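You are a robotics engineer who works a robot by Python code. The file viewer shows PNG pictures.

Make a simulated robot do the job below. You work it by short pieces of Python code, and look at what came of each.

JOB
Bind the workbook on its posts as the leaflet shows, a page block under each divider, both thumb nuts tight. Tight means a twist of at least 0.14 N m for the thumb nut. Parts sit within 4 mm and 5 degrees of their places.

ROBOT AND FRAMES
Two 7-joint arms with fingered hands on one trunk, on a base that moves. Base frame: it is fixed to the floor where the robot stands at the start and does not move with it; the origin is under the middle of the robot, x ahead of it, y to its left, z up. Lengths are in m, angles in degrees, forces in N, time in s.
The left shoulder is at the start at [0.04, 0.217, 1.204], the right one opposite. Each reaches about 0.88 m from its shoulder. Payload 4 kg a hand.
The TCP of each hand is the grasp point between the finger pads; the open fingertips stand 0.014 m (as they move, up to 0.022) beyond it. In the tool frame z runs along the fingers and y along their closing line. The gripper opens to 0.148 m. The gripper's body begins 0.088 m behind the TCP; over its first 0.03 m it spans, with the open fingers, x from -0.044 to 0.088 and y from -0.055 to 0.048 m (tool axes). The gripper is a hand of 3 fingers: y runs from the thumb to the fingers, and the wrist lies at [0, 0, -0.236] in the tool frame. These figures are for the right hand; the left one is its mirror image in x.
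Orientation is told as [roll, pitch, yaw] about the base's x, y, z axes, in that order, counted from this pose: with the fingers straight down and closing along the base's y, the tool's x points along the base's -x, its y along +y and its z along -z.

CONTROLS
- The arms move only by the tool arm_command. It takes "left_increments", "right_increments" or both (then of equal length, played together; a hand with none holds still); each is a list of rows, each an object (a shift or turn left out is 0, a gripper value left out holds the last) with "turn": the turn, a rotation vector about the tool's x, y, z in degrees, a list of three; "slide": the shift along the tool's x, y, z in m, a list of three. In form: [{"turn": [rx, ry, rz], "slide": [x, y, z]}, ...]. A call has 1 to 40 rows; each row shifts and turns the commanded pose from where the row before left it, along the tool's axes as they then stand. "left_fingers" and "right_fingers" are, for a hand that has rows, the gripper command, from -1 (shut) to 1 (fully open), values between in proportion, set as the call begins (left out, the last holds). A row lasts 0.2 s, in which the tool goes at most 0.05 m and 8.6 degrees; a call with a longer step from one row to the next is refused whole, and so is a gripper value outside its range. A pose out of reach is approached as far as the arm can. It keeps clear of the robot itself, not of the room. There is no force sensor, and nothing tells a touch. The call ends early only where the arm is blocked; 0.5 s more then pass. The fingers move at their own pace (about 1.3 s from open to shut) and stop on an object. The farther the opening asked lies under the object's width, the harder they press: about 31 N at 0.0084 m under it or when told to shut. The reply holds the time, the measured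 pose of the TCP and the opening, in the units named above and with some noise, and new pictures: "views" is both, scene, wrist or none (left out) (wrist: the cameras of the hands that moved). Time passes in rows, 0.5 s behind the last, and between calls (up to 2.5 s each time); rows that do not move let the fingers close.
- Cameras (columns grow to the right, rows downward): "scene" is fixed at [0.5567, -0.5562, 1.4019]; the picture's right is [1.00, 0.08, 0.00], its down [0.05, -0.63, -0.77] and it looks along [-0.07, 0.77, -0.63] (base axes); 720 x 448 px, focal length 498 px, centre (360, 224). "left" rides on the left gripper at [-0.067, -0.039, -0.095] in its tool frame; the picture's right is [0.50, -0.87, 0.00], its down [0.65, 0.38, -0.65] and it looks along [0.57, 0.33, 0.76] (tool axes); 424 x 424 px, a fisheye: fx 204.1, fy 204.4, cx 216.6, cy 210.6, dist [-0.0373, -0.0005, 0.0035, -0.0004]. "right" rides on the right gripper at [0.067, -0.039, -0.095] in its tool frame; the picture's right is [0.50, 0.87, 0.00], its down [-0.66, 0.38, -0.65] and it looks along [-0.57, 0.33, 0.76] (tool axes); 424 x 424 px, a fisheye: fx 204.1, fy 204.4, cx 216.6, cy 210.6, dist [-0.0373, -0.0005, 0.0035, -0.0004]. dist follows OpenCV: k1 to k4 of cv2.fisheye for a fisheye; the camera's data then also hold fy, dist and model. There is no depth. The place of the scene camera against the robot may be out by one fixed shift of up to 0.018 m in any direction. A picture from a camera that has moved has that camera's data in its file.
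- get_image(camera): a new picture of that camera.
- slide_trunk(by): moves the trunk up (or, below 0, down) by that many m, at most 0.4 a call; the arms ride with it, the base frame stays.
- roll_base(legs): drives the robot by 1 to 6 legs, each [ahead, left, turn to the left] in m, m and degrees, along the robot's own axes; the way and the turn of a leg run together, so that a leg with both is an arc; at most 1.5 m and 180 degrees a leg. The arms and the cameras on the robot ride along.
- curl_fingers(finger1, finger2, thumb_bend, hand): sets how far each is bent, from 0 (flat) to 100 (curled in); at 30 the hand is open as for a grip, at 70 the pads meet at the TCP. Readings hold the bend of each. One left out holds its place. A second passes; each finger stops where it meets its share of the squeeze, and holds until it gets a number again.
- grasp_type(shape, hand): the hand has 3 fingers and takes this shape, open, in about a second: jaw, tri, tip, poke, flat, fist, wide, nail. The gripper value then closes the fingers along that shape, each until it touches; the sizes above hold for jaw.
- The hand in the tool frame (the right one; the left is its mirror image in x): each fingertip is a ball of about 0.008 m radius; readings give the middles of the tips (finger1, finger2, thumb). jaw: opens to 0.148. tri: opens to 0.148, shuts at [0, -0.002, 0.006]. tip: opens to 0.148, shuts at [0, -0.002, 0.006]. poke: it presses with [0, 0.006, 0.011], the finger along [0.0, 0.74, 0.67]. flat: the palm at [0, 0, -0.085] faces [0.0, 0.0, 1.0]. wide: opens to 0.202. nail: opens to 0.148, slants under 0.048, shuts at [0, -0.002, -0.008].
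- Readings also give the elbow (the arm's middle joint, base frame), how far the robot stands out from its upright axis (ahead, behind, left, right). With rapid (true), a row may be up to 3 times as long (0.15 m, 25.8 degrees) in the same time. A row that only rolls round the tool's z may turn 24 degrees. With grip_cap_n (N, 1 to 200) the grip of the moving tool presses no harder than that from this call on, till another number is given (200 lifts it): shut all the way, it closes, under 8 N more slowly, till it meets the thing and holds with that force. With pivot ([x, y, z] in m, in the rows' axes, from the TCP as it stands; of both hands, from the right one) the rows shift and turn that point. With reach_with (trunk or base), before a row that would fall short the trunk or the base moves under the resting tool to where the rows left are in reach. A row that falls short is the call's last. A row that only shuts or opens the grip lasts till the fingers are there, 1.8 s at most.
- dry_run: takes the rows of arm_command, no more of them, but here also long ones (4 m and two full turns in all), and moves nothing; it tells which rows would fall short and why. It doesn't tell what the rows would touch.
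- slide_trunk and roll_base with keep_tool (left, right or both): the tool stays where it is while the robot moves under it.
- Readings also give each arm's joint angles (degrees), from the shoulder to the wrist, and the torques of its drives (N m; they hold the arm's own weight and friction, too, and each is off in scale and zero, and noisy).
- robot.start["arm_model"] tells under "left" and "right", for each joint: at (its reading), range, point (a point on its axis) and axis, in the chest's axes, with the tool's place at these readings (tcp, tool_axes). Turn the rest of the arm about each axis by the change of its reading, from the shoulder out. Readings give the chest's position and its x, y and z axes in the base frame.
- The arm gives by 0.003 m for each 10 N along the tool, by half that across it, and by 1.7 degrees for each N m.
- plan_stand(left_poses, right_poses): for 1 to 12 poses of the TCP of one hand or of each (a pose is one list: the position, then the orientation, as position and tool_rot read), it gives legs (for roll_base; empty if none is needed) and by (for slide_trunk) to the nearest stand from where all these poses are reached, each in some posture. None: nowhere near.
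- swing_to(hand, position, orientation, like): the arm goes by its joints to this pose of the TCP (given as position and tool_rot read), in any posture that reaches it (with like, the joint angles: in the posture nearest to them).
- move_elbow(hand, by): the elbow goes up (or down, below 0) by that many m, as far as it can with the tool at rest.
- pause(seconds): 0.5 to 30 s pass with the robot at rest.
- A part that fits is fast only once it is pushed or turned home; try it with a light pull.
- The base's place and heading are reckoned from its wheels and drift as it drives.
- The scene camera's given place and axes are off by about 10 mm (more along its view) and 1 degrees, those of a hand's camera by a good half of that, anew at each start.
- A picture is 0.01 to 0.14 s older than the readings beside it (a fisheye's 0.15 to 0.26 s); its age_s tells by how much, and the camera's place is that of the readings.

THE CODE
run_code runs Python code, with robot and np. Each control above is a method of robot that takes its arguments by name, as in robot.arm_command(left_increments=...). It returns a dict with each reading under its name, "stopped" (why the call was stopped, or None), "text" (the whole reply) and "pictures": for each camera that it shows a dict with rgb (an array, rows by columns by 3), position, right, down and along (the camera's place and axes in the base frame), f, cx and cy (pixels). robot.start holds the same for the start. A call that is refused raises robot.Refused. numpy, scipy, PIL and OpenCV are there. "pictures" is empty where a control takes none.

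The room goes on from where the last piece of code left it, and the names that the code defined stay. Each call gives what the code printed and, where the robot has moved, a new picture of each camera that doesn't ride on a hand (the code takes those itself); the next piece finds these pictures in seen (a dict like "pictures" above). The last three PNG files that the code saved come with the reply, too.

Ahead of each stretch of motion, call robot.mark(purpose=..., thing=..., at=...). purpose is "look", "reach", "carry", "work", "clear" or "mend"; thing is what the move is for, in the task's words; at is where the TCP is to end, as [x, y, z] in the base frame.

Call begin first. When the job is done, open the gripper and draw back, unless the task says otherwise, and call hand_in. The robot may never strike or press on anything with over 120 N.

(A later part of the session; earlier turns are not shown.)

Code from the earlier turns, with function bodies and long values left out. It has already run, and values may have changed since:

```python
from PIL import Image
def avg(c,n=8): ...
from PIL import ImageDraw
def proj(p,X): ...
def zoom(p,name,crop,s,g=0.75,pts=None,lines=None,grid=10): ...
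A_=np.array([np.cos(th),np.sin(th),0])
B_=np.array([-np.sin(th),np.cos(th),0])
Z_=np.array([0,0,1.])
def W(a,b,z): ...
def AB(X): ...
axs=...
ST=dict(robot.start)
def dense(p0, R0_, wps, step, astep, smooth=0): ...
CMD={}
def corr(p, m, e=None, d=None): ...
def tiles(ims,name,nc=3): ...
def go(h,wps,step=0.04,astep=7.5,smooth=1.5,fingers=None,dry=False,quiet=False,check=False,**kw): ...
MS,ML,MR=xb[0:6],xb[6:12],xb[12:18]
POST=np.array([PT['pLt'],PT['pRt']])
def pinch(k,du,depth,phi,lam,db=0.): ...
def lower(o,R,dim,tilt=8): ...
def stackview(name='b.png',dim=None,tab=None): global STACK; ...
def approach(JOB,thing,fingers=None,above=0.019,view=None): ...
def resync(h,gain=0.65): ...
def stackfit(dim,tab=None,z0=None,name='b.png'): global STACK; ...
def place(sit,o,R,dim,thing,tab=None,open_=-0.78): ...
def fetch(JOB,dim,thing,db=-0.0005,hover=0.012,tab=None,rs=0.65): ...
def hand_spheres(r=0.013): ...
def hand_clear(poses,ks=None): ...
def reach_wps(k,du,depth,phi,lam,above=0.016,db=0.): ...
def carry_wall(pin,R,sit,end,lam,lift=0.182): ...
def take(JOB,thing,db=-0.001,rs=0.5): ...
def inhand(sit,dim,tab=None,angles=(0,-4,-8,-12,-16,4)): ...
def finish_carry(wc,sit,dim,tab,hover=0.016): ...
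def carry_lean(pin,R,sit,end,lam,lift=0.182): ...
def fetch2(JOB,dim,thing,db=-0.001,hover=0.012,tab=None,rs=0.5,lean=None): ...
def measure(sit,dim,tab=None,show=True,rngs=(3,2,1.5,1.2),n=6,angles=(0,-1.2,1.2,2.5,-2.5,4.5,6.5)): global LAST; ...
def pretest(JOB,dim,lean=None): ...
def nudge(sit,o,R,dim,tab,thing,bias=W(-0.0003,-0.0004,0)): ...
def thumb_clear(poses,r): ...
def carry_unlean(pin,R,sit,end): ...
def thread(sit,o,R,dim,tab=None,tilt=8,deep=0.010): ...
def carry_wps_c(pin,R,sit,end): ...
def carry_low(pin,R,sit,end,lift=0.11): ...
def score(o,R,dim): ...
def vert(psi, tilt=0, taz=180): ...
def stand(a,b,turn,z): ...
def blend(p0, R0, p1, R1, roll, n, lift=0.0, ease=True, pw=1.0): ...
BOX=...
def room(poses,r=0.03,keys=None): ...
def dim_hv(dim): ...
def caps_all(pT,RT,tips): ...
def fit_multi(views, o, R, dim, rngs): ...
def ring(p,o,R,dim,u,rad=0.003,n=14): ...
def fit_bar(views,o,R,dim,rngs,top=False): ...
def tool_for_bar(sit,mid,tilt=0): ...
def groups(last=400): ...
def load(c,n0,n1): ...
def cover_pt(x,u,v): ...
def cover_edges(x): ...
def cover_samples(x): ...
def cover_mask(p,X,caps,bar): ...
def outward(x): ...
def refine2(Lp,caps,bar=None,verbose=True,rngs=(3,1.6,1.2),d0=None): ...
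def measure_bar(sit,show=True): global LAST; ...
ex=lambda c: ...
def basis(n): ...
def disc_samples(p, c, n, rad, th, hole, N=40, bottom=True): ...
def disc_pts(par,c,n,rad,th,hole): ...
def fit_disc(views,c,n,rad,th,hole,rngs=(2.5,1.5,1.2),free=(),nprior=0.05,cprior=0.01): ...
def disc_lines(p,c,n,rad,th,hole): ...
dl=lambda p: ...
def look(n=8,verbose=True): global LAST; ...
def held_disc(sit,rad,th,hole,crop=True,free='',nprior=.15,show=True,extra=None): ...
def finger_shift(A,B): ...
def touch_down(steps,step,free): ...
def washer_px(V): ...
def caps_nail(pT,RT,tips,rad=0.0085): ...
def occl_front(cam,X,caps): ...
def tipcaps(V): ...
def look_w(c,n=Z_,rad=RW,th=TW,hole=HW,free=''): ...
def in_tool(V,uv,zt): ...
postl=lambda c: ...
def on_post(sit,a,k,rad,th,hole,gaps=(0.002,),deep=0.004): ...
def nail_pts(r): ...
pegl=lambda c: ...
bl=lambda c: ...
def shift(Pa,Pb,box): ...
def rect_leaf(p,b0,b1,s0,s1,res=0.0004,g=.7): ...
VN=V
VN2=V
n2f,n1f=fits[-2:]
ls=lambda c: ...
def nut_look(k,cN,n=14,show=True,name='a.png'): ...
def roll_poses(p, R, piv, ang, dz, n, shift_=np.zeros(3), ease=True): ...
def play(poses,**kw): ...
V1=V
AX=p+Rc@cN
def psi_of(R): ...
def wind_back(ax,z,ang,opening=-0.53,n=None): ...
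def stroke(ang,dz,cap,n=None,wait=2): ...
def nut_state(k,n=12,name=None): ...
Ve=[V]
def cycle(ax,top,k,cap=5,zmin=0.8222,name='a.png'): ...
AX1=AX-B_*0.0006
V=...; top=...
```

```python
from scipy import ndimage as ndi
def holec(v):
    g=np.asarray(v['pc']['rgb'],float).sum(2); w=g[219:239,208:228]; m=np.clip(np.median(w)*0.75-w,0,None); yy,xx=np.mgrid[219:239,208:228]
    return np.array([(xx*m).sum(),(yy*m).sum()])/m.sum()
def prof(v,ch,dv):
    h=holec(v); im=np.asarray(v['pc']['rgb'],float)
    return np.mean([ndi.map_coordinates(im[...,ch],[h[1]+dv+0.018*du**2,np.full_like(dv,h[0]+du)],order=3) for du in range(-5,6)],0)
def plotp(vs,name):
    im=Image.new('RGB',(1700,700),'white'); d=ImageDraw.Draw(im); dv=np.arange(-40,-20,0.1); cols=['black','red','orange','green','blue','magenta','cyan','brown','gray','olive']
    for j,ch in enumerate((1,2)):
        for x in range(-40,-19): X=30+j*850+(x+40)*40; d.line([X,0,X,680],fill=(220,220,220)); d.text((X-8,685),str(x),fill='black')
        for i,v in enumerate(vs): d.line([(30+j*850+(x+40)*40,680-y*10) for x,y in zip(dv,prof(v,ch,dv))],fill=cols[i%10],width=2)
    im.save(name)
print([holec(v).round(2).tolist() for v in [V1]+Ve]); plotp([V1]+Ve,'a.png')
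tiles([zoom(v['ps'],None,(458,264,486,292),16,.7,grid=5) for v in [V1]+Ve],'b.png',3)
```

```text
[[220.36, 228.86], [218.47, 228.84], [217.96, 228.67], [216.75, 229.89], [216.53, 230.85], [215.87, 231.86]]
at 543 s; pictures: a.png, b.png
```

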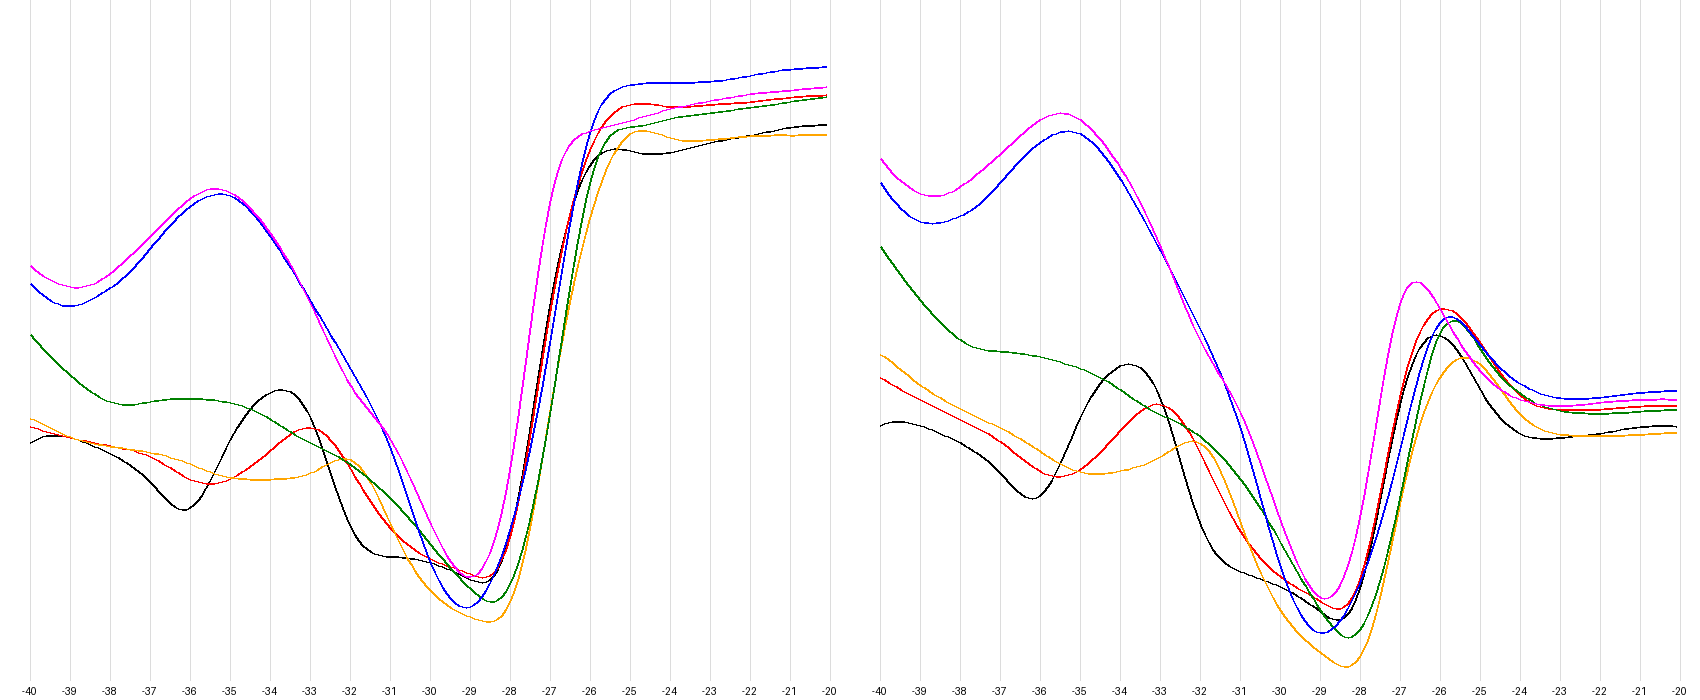

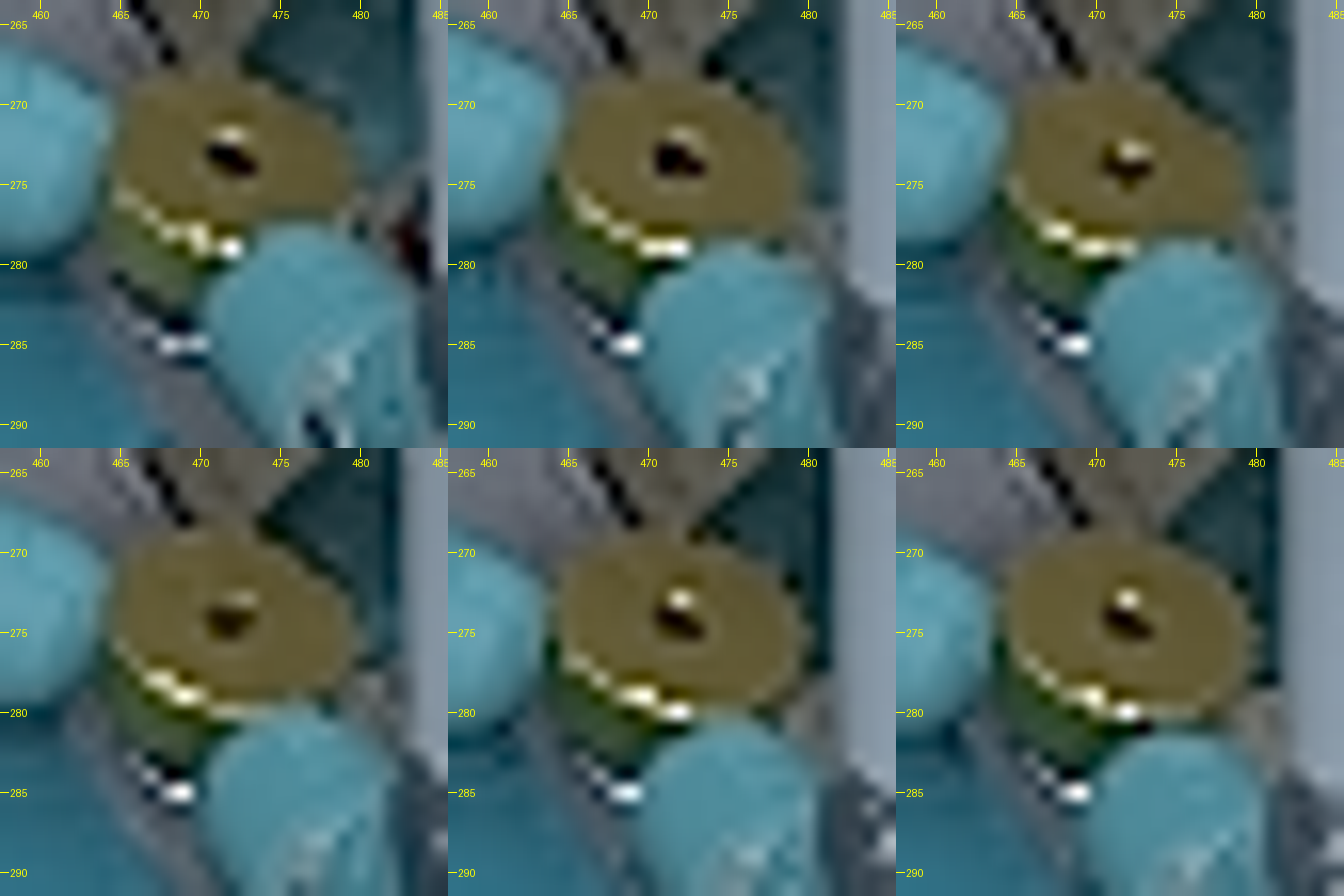

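```python
def stretch(p,crop,s,lo,hi,lines=None):
    q=dict(p); q['rgb']=np.clip((np.asarray(p['rgb'],float)-lo)/(hi-lo),0,1)*255; return zoom(q,None,crop,s,.8,lines=lines,grid=5)
hub=lambda p_,c:[disc_lines(p_,c-Z_*dz,Z_,0.007,0.0001,None)[0] for dz in (0.0115,0.016)]
tiles([stretch(VN2['pc'],(143,240,183,282),18,5,60),stretch(VN2['pc'],(143,240,183,282),18,5,60,lines=hub(VN2['pc'],n1f[0]))],'a.png',2)
Rp=avg('right',24); pr=corr(Rp,MR); ur=proj(pr,POST[1]).astype(int)
tiles([stretch(VN['pc'],(150,212,190,254),16,5,60),stretch(pr,(ur[0]-18,ur[1]-20,ur[0]+18,ur[1]+22),16,10,140)],'b.png',2)
```

```text
at 543 s; pictures: a.png, b.png
```

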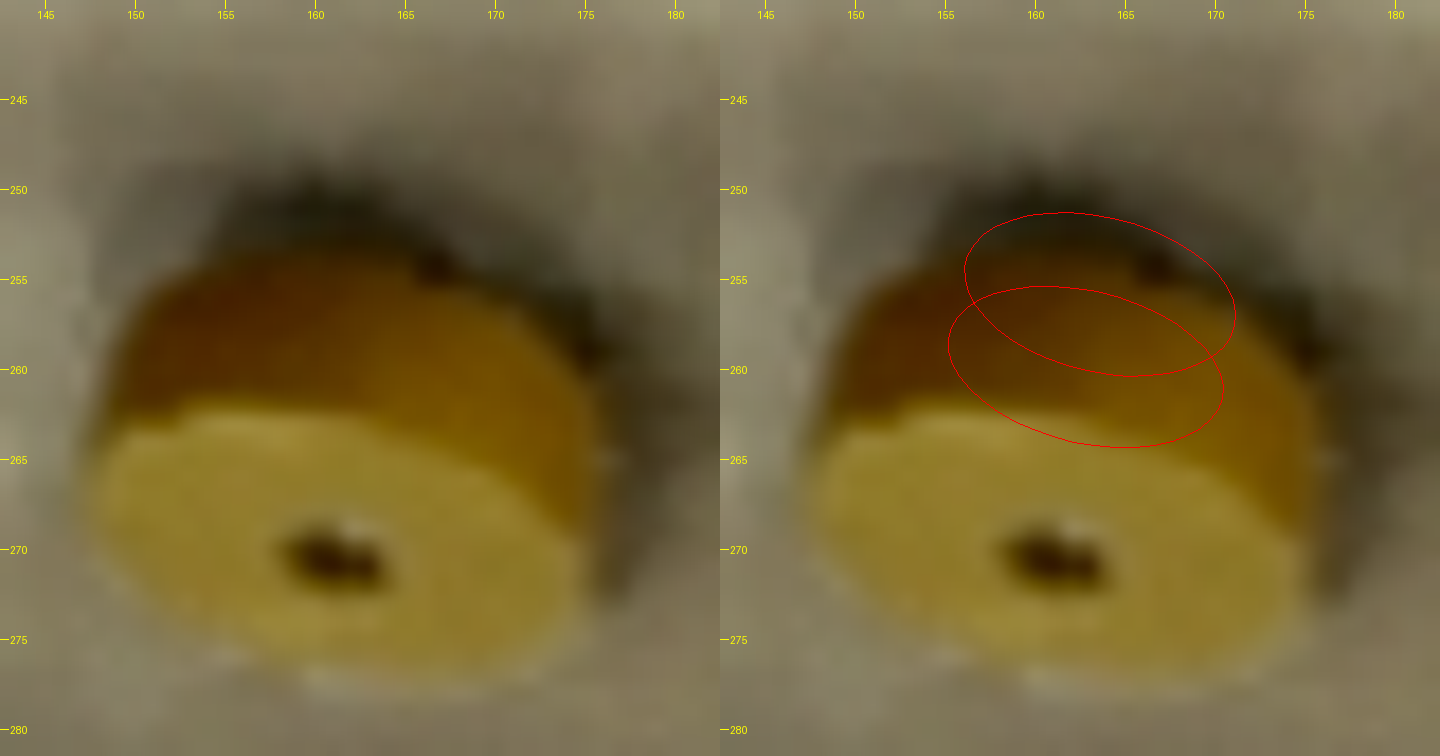

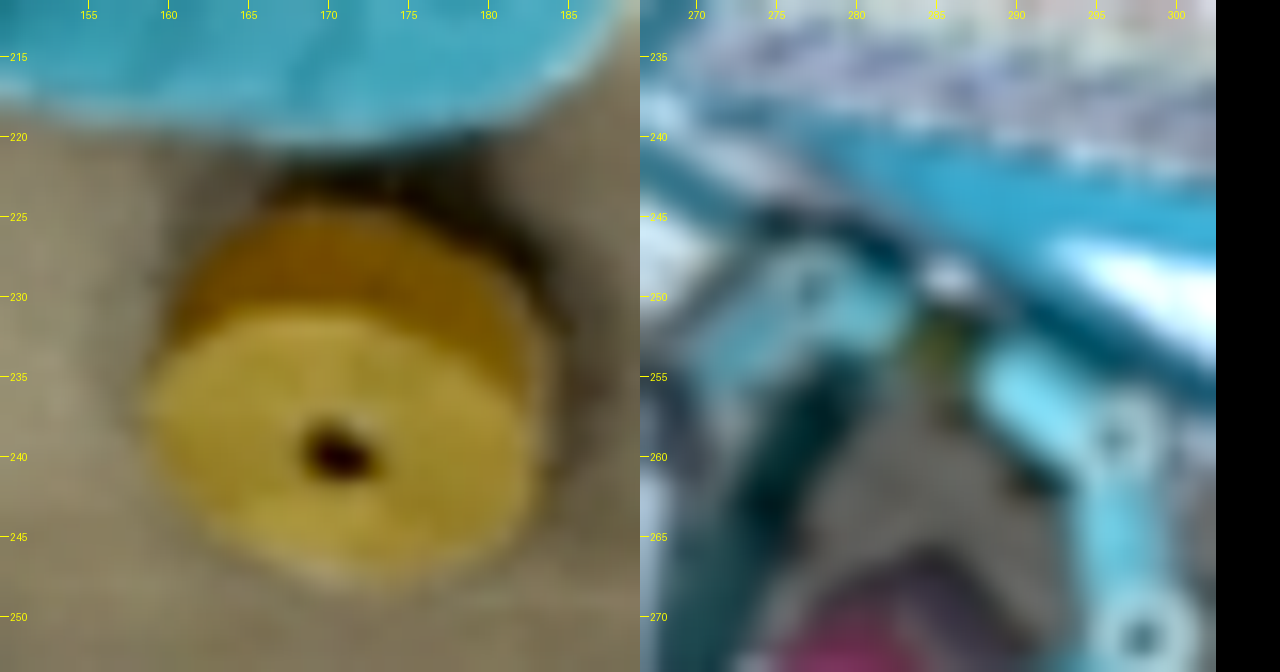

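```python
r=robot.get_image(camera='left'); print([k for k in r if k!='pictures'], r['text'][:300])
r=robot.dry_run(left_increments=[{'slide':[0,0,0]}]); print([k for k in r]); print(r['text'][:200])
for i in range(6):
    r=robot.dry_run(left_increments=[{'slide':[0,0,0]}]); print(r.get('t'),r.get('left_joint torques'),r.get('left_tool_rot'),r.get('left_joint angles'))
```

```text
['stopped', 'text', 'taken'] taken
['stopped', 'text', 'every row is in reach', 'left fingertips at the last pose, as now bent (base frame)', 'pictures']
every row is in reach
left fingertips at the last pose, as now bent (base frame): [[0.699, 0.008, 0.833], [0.668, -0.002, 0.832], [0.691, -0.023, 0.832]]
None None None None
None None None None
None None None None
None None None None
None None None None
None None None None
at 543 s; pictures: scene
```

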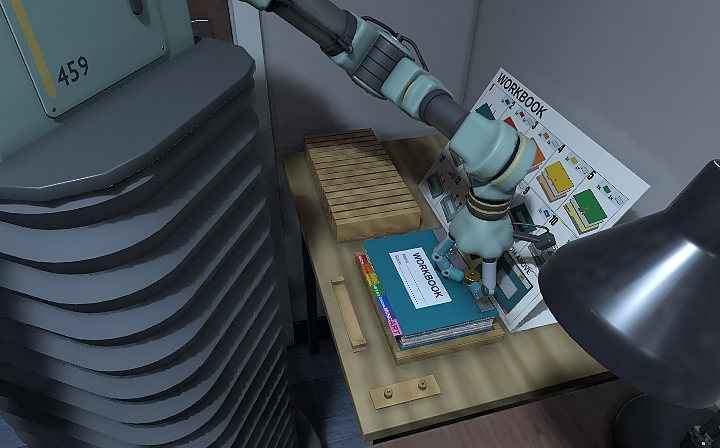

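```python
wind_back(AX1,0.8262,175); print(ST['left_joint torques'])
V0=nut_state(1,name='b.png')
log=[]
r=stroke(20,0,18,n=3,wait=2); log.append((20,ST['left_joint torques'][6])); print(ST['left_joint torques'],ST['left_fingertips'])
V=nut_state(1,name='a.png')
```

```text
t 546.3 left ab [ 0.644  -0.2392  0.8249] gap 0.0336 q [34.6, 34.9, -49.8, 92.4, 84.3, -112.1, 11.0] elbow [0.54 0.02 1.07] chest z 1.3184 stopped None | err mm [ 2.5  1.6 -1.3] deg [-0.1   0.02  0.1 ]
[13.15, 5.02, 7.08, 3.89, -0.23, 0.08, 0.0]
  hole px [214.9 229.7] top by hand cam 0.8383 | scene px [471.81 274.59] 0.8384 | TCP z 0.8247 0.824 cmd 0.8262 tips [[-0.0212, 0.0119, -0.0078], [0.0221, 0.0121, -0.0079], [0.0004, -0.0254, -0.0083]] tq [13.15, 5.02, 7.08, 3.89, -0.23, 0.08, 0.0]
t 548.4 left ab [ 0.6426 -0.2385  0.824 ] gap 0.0209 q [35.2, 35.3, -51.4, 92.7, 84.2, -111.3, -8.3] elbow [0.54 0.02 1.08] chest z 1.3184 stopped None | err mm [ 1.1  2.3 -2.2] deg [ 0.09 -0.05  0.  ]
[13.91, 6.22, 7.06, 3.71, -0.33, -0.49, -0.28] [[-0.0127, 0.0107, -0.009], [0.0161, 0.0059, -0.0092], [-0.0002, -0.0171, -0.0103]]
  hole px [218.2 231.8] top by hand cam 0.8381 | scene px [471.65 275.58] 0.8362 | TCP z 0.8236 0.823 cmd 0.8262 tips [[-0.0127, 0.0107, -0.009], [0.0161, 0.0059, -0.0092], [-0.0002, -0.0171, -0.0103]] tq [13.91, 6.22, 7.06, 3.71, -0.33, -0.49, -0.28]
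at 548 s; pictures: scene, b.png, a.png
```

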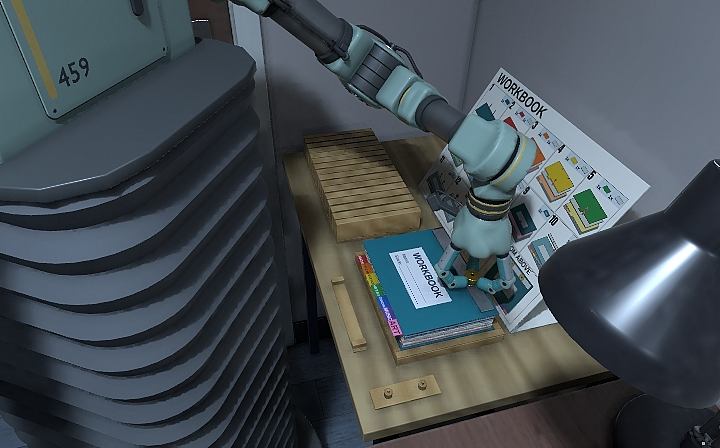

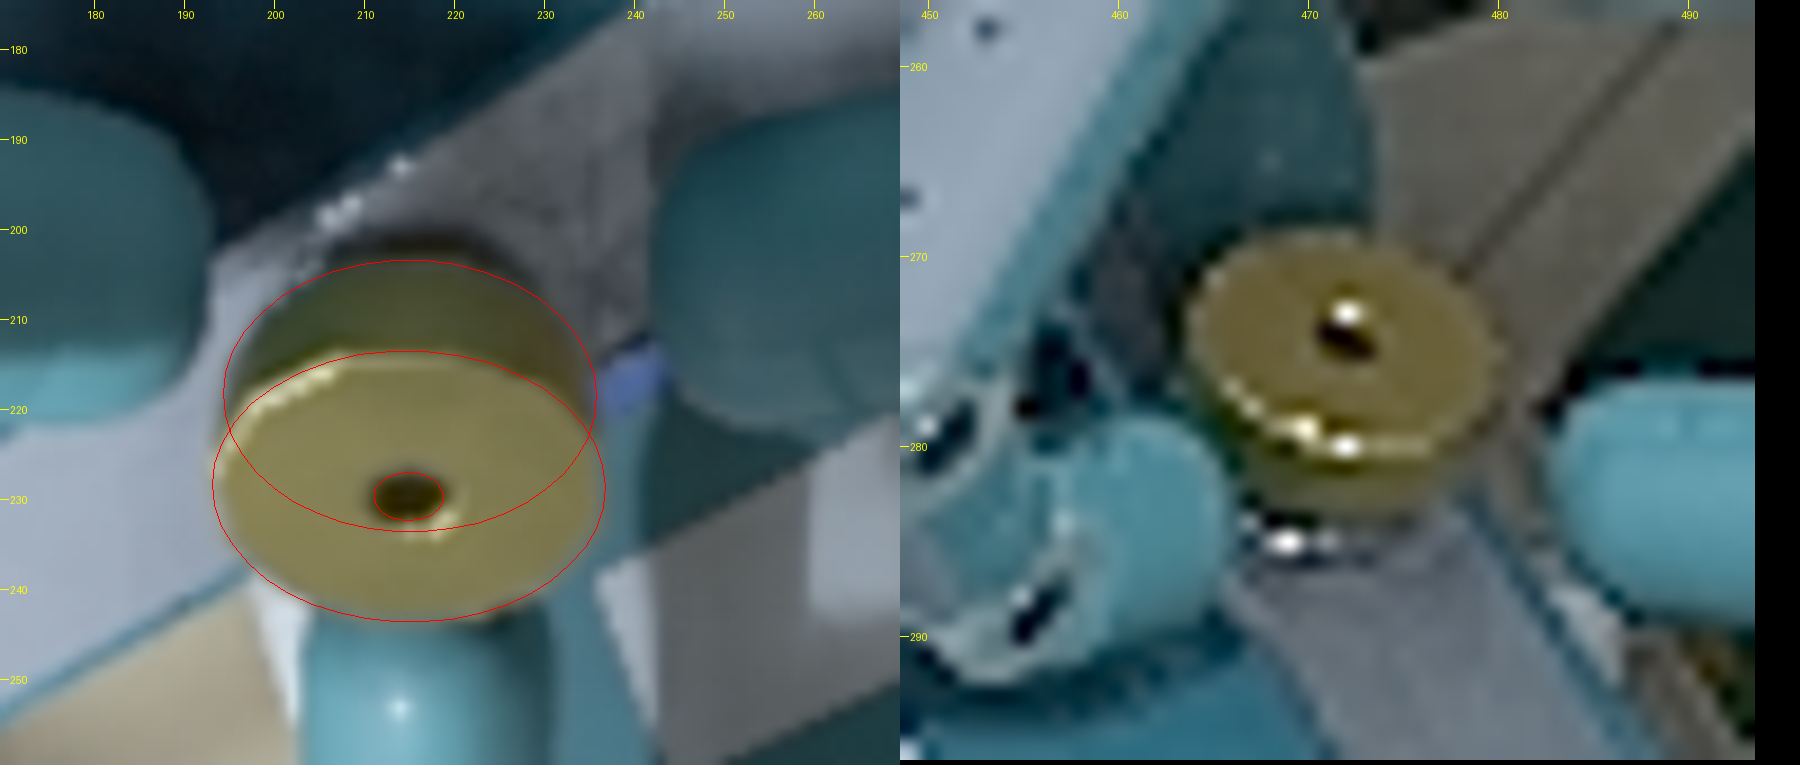

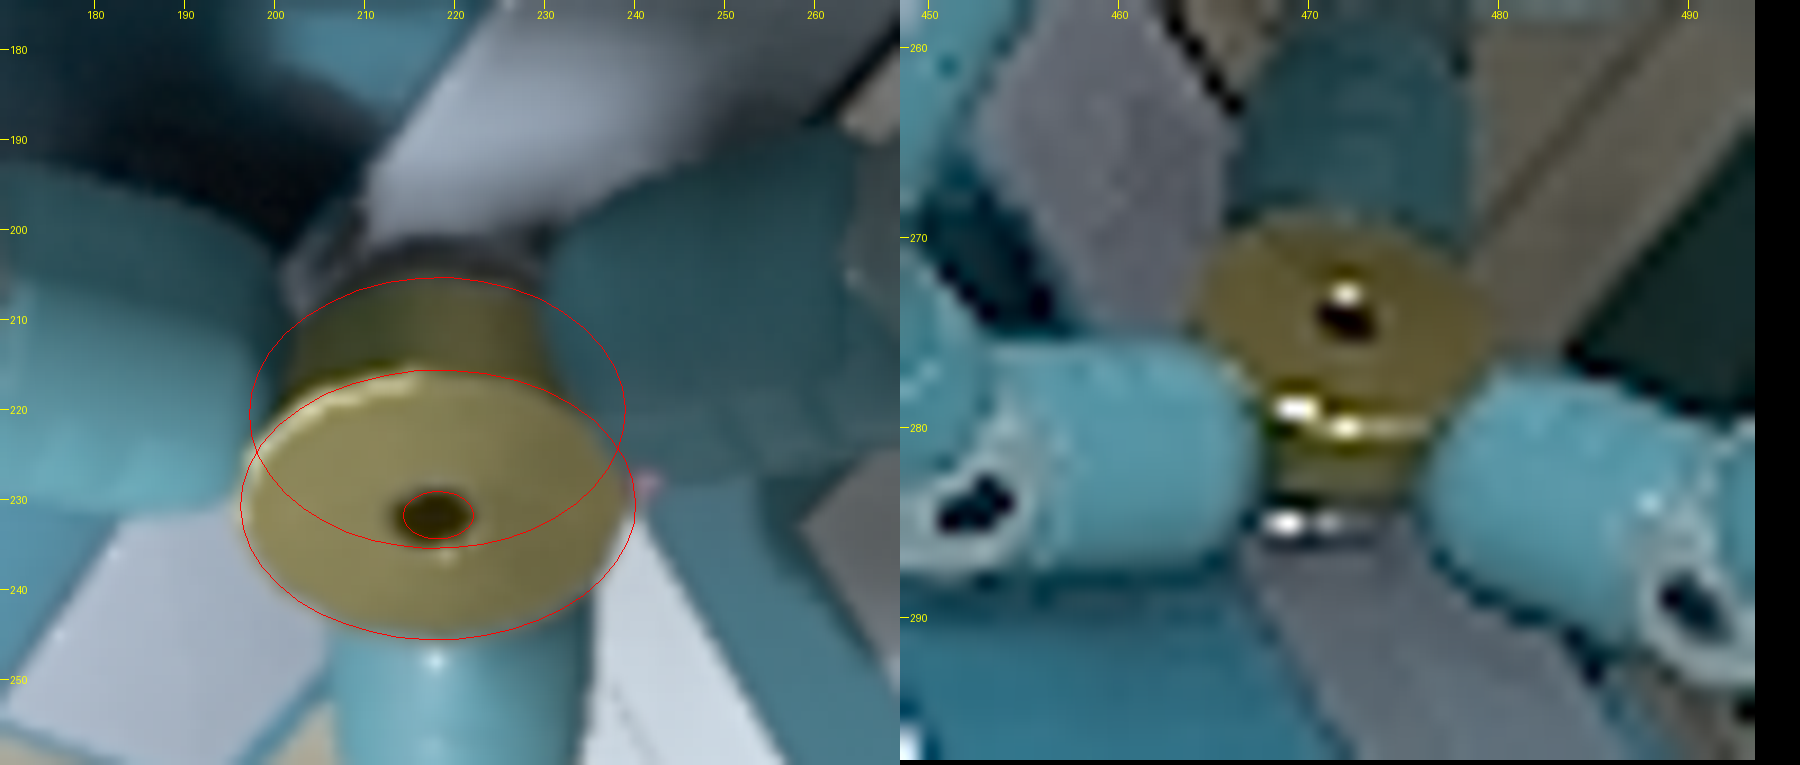

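```python
Va=V
p,Rc=CMD['left']; r=play(roll_poses(p,Rc,np.zeros(3),15,-0.0007,3,ease=False)); print(ST['left_joint torques'],ST['left_fingertips'])
V=nut_state(1)
tiles([zoom(v['ps'],None,(458,264,486,292),20,.7,grid=5) for v in (V0,Va,V)]+[zoom(v['pc'],None,(188,195,248,251),9,.6,grid=5) for v in (V0,Va,V)],'a.png',3)
```

```text
t 549.7 left ab [ 0.6423 -0.2382  0.8245] gap 0.0209 q [35.1, 35.0, -51.1, 92.5, 84.3, -111.9, -23.0] elbow [0.54 0.02 1.07] chest z 1.3191 stopped None | err mm [ 0.8  2.6 -2.4] deg [0.42 0.01 0.5 ]
[15.3, 6.98, 8.36, 4.09, -0.91, -0.63, -0.35] [[-0.0142, 0.0101, -0.0093], [0.0161, 0.0066, -0.0087], [-0.0002, -0.0183, -0.0096]]
  hole px [218.2 231.3] top by hand cam 0.8382 | scene px [471.76 275.44] 0.8366 | TCP z 0.8242 0.8232 cmd 0.8269 tips [[-0.0142, 0.0101, -0.0093], [0.0161, 0.0066, -0.0087], [-0.0002, -0.0183, -0.0096]] tq [15.3, 6.98, 8.36, 4.09, -0.91, -0.63, -0.35]
at 550 s; pictures: scene, a.png
```

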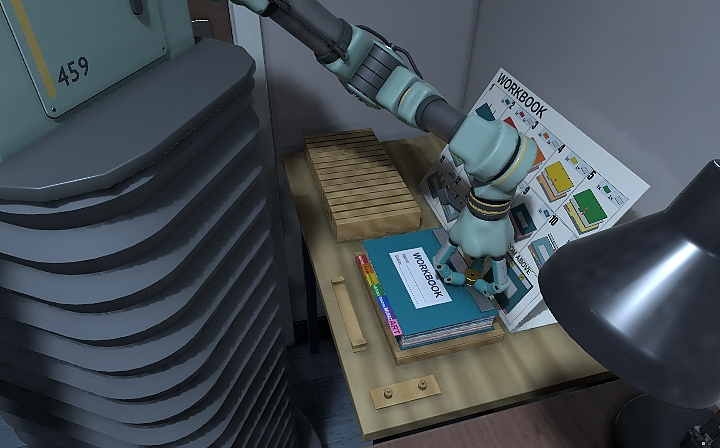

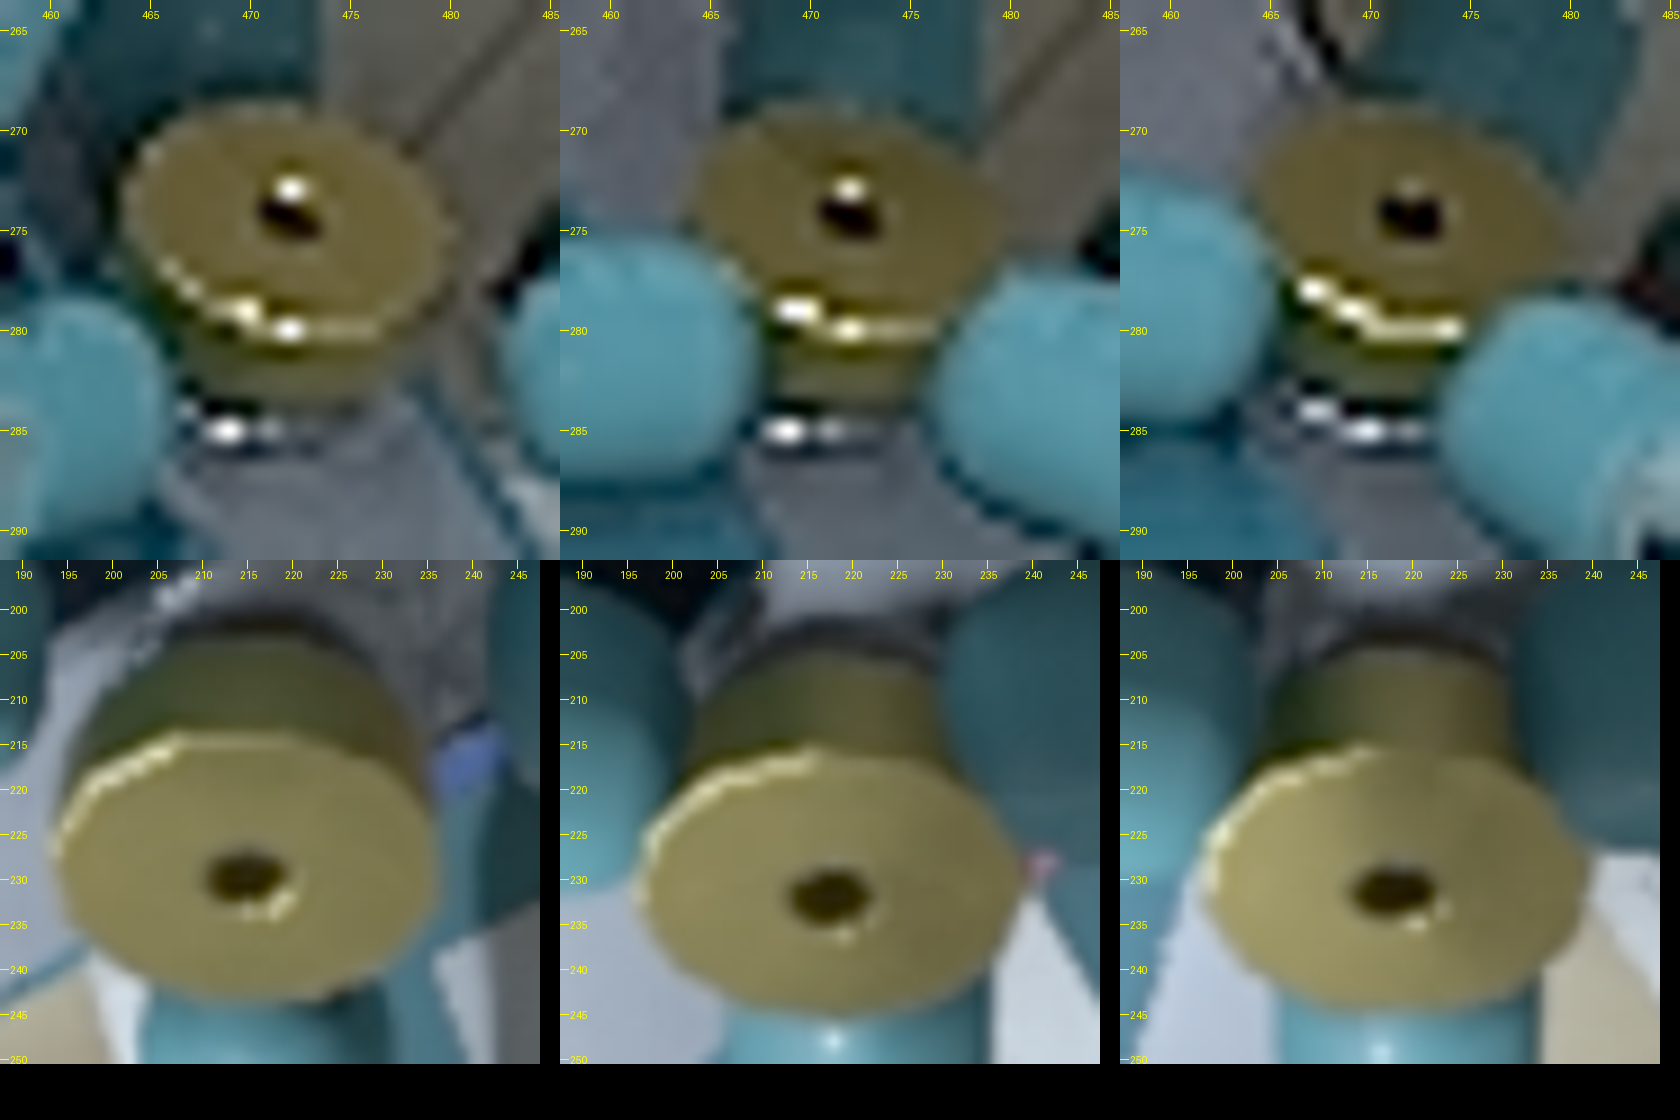

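```python
cr=(345,220,525,365)
A0=Va['ps']; B0=V['ps']; D=dict(A0); D['rgb']=np.clip(128+2*(np.asarray(B0['rgb'],float)-np.asarray(A0['rgb'],float)),0,255)
tiles([zoom(A0,None,cr,5,.7),zoom(B0,None,cr,5,.7)],'a.png',2); zoom(D,'b.png',cr,7,1)
for nm,box in (('label',(388,250,428,285)),('near-left corner',(353,236,385,270)),('near-right corner',(385,315,420,350)),('far-right corner',(478,308,505,335)),('tray',(395,350,440,366))):
    print(nm,shift(Va['S'],V['S'],box),shift(V0['S'],Va['S'],box),shift(V1['S'],V0['S'],box))
```

```text
label [ 0.05 -0.13  0.98] [-0.02 -0.01  1.  ] [ 0.24 -0.17  0.96]
near-left corner [ 0.1  -0.09  0.88] [-0.03 -0.02  0.99] [ 0.16 -0.3   0.84]
near-right corner [ 0.08 -0.16  0.92] [-0.07 -0.06  0.97] [ 0.25 -0.25  0.9 ]
far-right corner [-0.15  0.    0.86] [-0.04 -0.03  0.96] [-0.11 -0.01  0.86]
tray [ 0.01 -0.02  1.  ] [0. 0. 1.] [ 0.03 -0.02  0.99]
at 550 s; pictures: a.png, b.png
```

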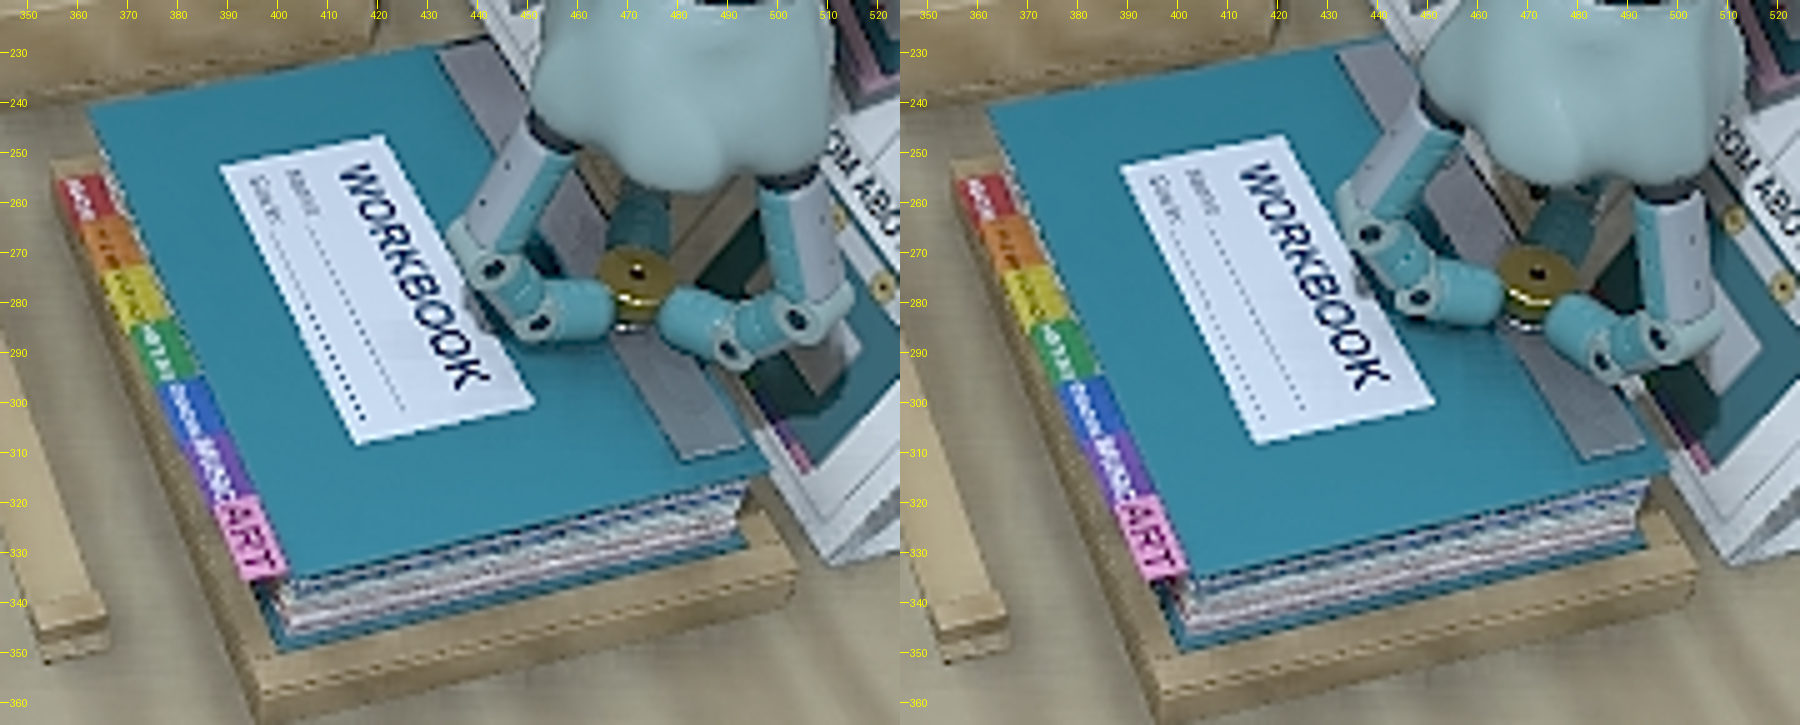

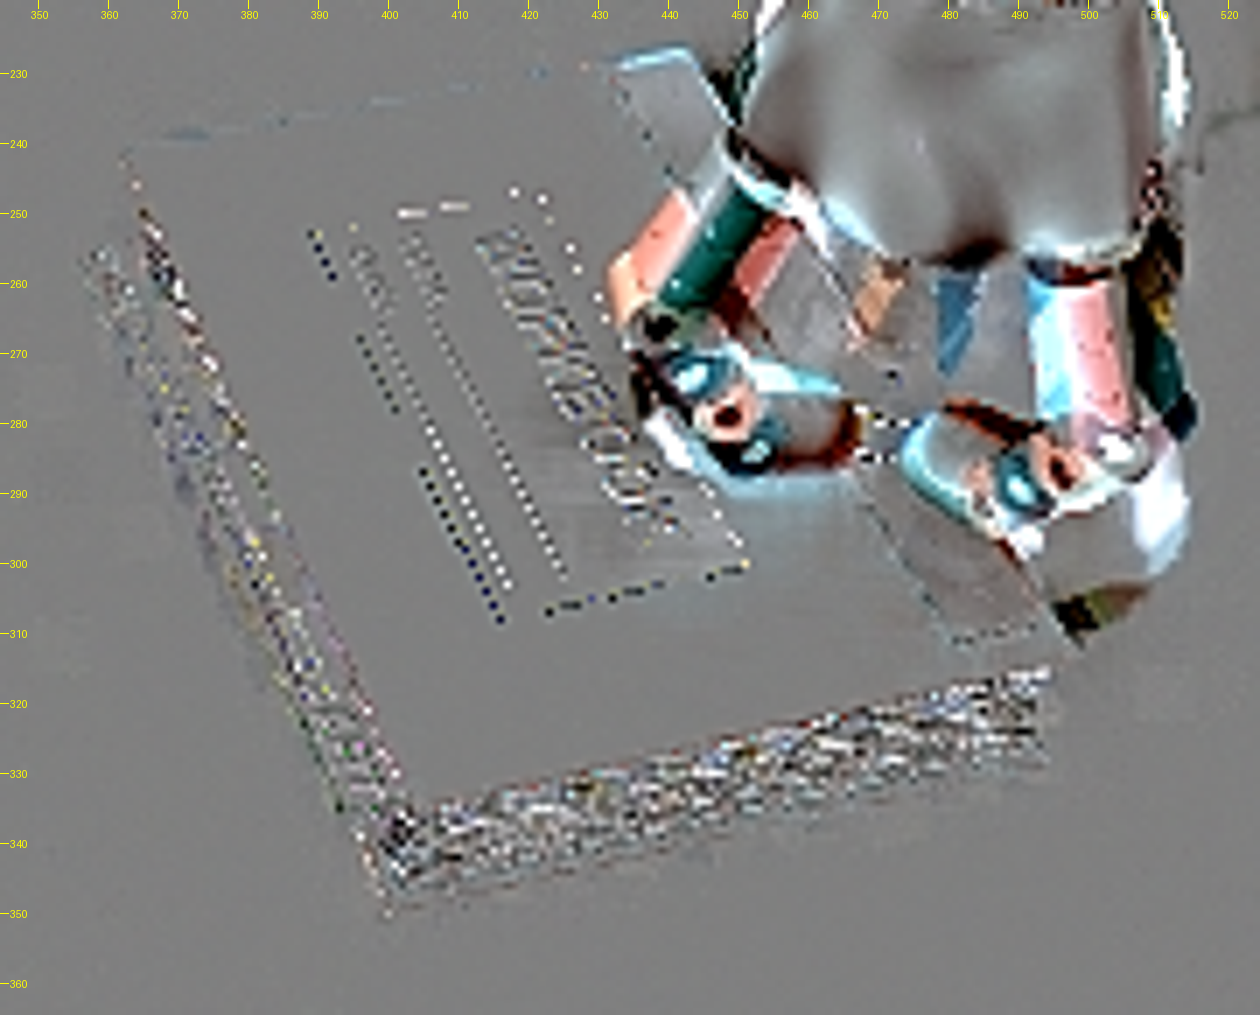

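```python
def cyl_lines(c,cen,axis,r,h0,h1):
    e1=np.cross(axis,Z_ if abs(axis[2])<.9 else A_); e1/=np.linalg.norm(e1); e2=np.cross(axis,e1); t=np.linspace(0,2*np.pi,40)[:,None]
    return [proj(c,cen+axis*h+r*(e1*np.cos(t)+e2*np.sin(t))) for h in (h0,h1)]
def wr_lines(Vv,el):
    wc=Vv['pT']+Vv['RT']@np.array([0,0,-.236]); f=wc-el; f/=np.linalg.norm(f); ax=np.cross(f,Vv['RT'][:,2]); ax/=np.linalg.norm(ax)
    return cyl_lines(Vv['ps'],wc,ax,0.045,-0.05,0.05)+cyl_lines(Vv['ps'],Vv['pT'],Vv['RT'][:,2],0.04,-0.18,-0.15)+cyl_lines(Vv['ps'],Vv['pT'],Vv['RT'][:,2],0.05,-0.13,-0.095)
tiles([zoom(V['ps'],None,(410,95,560,270),5,.7,lines=wr_lines(V,np.array(ST['left_elbow']))),zoom(VN2['ps'],None,(385,20,510,170),6,.7,lines=wr_lines(VN2,W(0.51,0.17,1.12)))],'a.png',2)
N1=W(0.8203,0.1562,0.7735)
p,Rc=CMD['left']
for tilt,taz in ((6,120),(8,135),(9,140),(10,140)):
    Rg=vert(-120,tilt,taz); g=N1-Z_*0.0038-Rg@np.array([0,0,-.008])
    w=[(p+Z_*0.03,Rc),(W(0.630,-0.19,0.872),vert(-125)),(W(0.632,0.12,0.872),vert(-100)),(W(0.70,0.21,0.85),vert(-110,4,taz)),(W(0.79,0.19,0.80),Rg),(g+Z_*0.02,Rg),(g,Rg)]
    wc=AB(g+Rg@np.array([0,0,-.236])); print(tilt,taz,'wrist',wc.round(3),round(np.linalg.norm(wc-[0.275,-0.025,1.319]),3),room([(g,Rg)],0.025),go('left',w,step=0.045,smooth=1,dry=True))
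```

```text
17 left hand would fall short: row 17 (row 17: the arm is stretched; short by 0.019 m and 0.0 degrees; the last pose is in reach with the trunk moved by -0.15 m; with reach_with the robot looks for a place from which the rows are in reach)
6 120 wrist [0.808 0.177 0.996] 0.655 {'table': -0.002, 'leaflet': -0.003, 'walls': 0.002} False
17 left hand would fall short: row 17 (row 17: the arm is stretched; short by 0.006 m and 0.0 degrees; the last pose is in reach with the trunk moved by -0.15 m; with reach_with the robot looks for a place from which the rows are in reach)
8 135 wrist [0.798 0.179 0.995] 0.648 {'table': -0.003, 'leaflet': 0.0, 'walls': 0.012} False
17 every row is in reach
9 140 wrist [0.793 0.179 0.995] 0.644 {'table': -0.004, 'leaflet': 0.002, 'walls': 0.017} True
17 every row is in reach
10 140 wrist [0.79  0.182 0.994] 0.643 {'table': -0.004, 'leaflet': 0.005, 'walls': 0.02} True
at 550 s; pictures: scene, a.png
```

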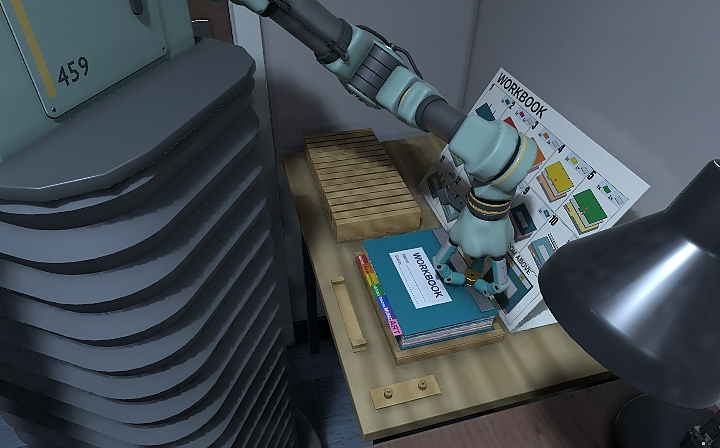

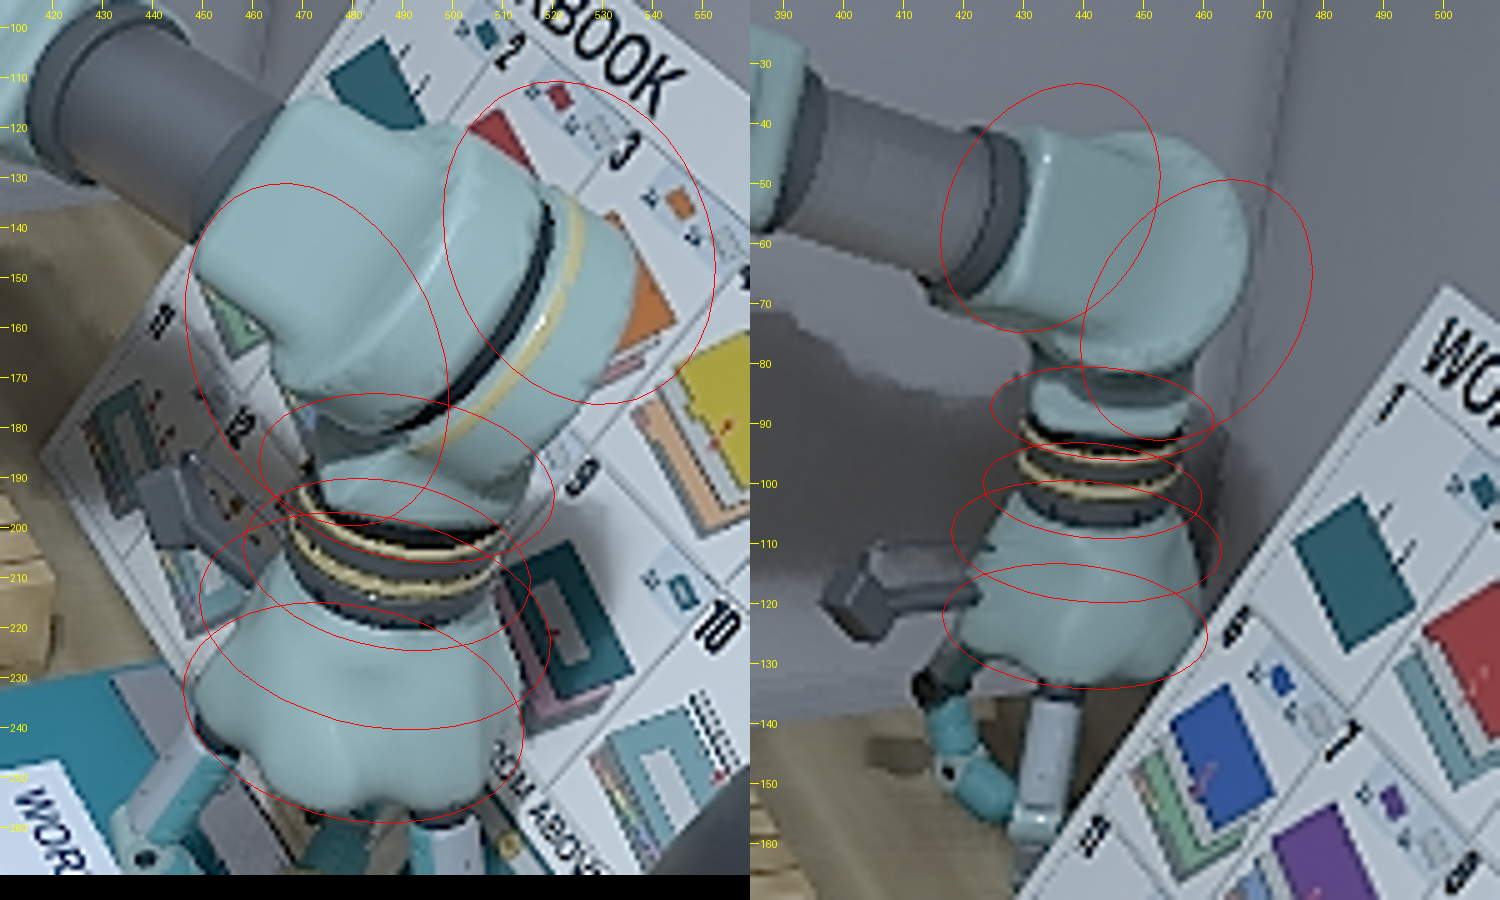

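```python
def nail_pts(r):
    S=[]
    for ang in(30,150,270):
        e=np.array([np.cos(np.radians(ang)),np.sin(np.radians(ang)),0])
        S+=[(e*r+[0,0,-.008],.0085),(e*(r+.011)+[0,0,-.012],.009),(e*(r+.0215)+[0,0,-.0165],.0095),(e*(r+.03)+[0,0,-.030],.0095),(e*(r+.0385)+[0,0,-.044],.0105),(e*(r*.5+.042)+[0,0,-.065],.011),(e*.042+[0,0,-.088],.015)]
    S+=[(np.array([-.069,-.037,-.103]),.022),(np.array([0,0,-.115]),.045),(np.array([0,0,-.15]),.034),(np.array([0,0,-.19]),.036),(np.array([0,0,-.236]),.048)]
    return np.array([s[0] for s in S]),np.array([s[1] for s in S])
hand_pts=nail_pts
BOX['nutR']=((0.628,-0.2535,0.8),(0.654,-0.2275,0.839))
Rg=vert(-120,6.3,160); g=N1-Z_*0.004-Rg@np.array([0,0,-.008]); hov=g+W(-0.006,0.003,0.026)
p,Rc=CMD['left']
w=[(p+Z_*0.03,Rc,0.02),(W(0.632,-0.19,0.872),vert(-125)),(W(0.632,0.115,0.872),vert(-112)),(W(0.70,0.205,0.852),vert(-115,3,160)),(W(0.785,0.185,0.805),Rg),(hov,Rg,0.02)]
poses=[(p,Rc)]+dense(p,Rc,w,0.045,7,1.6); print(len(poses),room(poses[4:],0.025),room([(g,Rg)],0.025))
ok=go('left',w+[(g-Z_*0.002,Rg)],step=0.045,smooth=1.6,dry=True); print(ok); assert ok
robot.mark(purpose='reach',thing='second thumb nut',at=g.tolist())
r=play(poses,left_fingers=-0.53)
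V=look(14); print(AB(V['pF']).round(4),ST['left_fingertips'])
zoom(V['pc'],'a.png',(0,0,424,424),3,.55,grid=20,pts=[proj(V['pc'],N1)]+[proj(V['pc'],W(0.687+0.149*s,0.111,0.763+0.261*s)) for s in np.linspace(0,.7,8)])
```

```text
20 {'stack': 0.053, 'rack': 0.038, 'table': 0.022, 'postL': 0.037, 'postR': 0.047, 'bar': 0.05, 'nutR': 0.037, 'leaflet': 0.016, 'walls': 0.027} {'table': -0.004, 'leaflet': 0.009, 'walls': 0.021}
19 every row is in reach
True
t 555.8 left ab [0.8179 0.1594 0.7858] gap 0.0338 q [28.2, 56.4, -34.5, 37.8, 94.1, -70.8, -99.3] elbow [0.54 0.15 1.14] chest z 1.3221 stopped None | err mm [ 2.8  0.5 -1.7] deg [ 0.18 -0.1   0.28]
  cam fix 0 8 [-0.4  0.1  0.4] [-1.1  0.5 -1.3]
[0.8167 0.1606 0.7866] [[-0.0217, 0.0131, -0.0076], [0.0227, 0.0121, -0.0082], [-0.0003, -0.0246, -0.0081]]
at 556 s; pictures: scene, a.png
```

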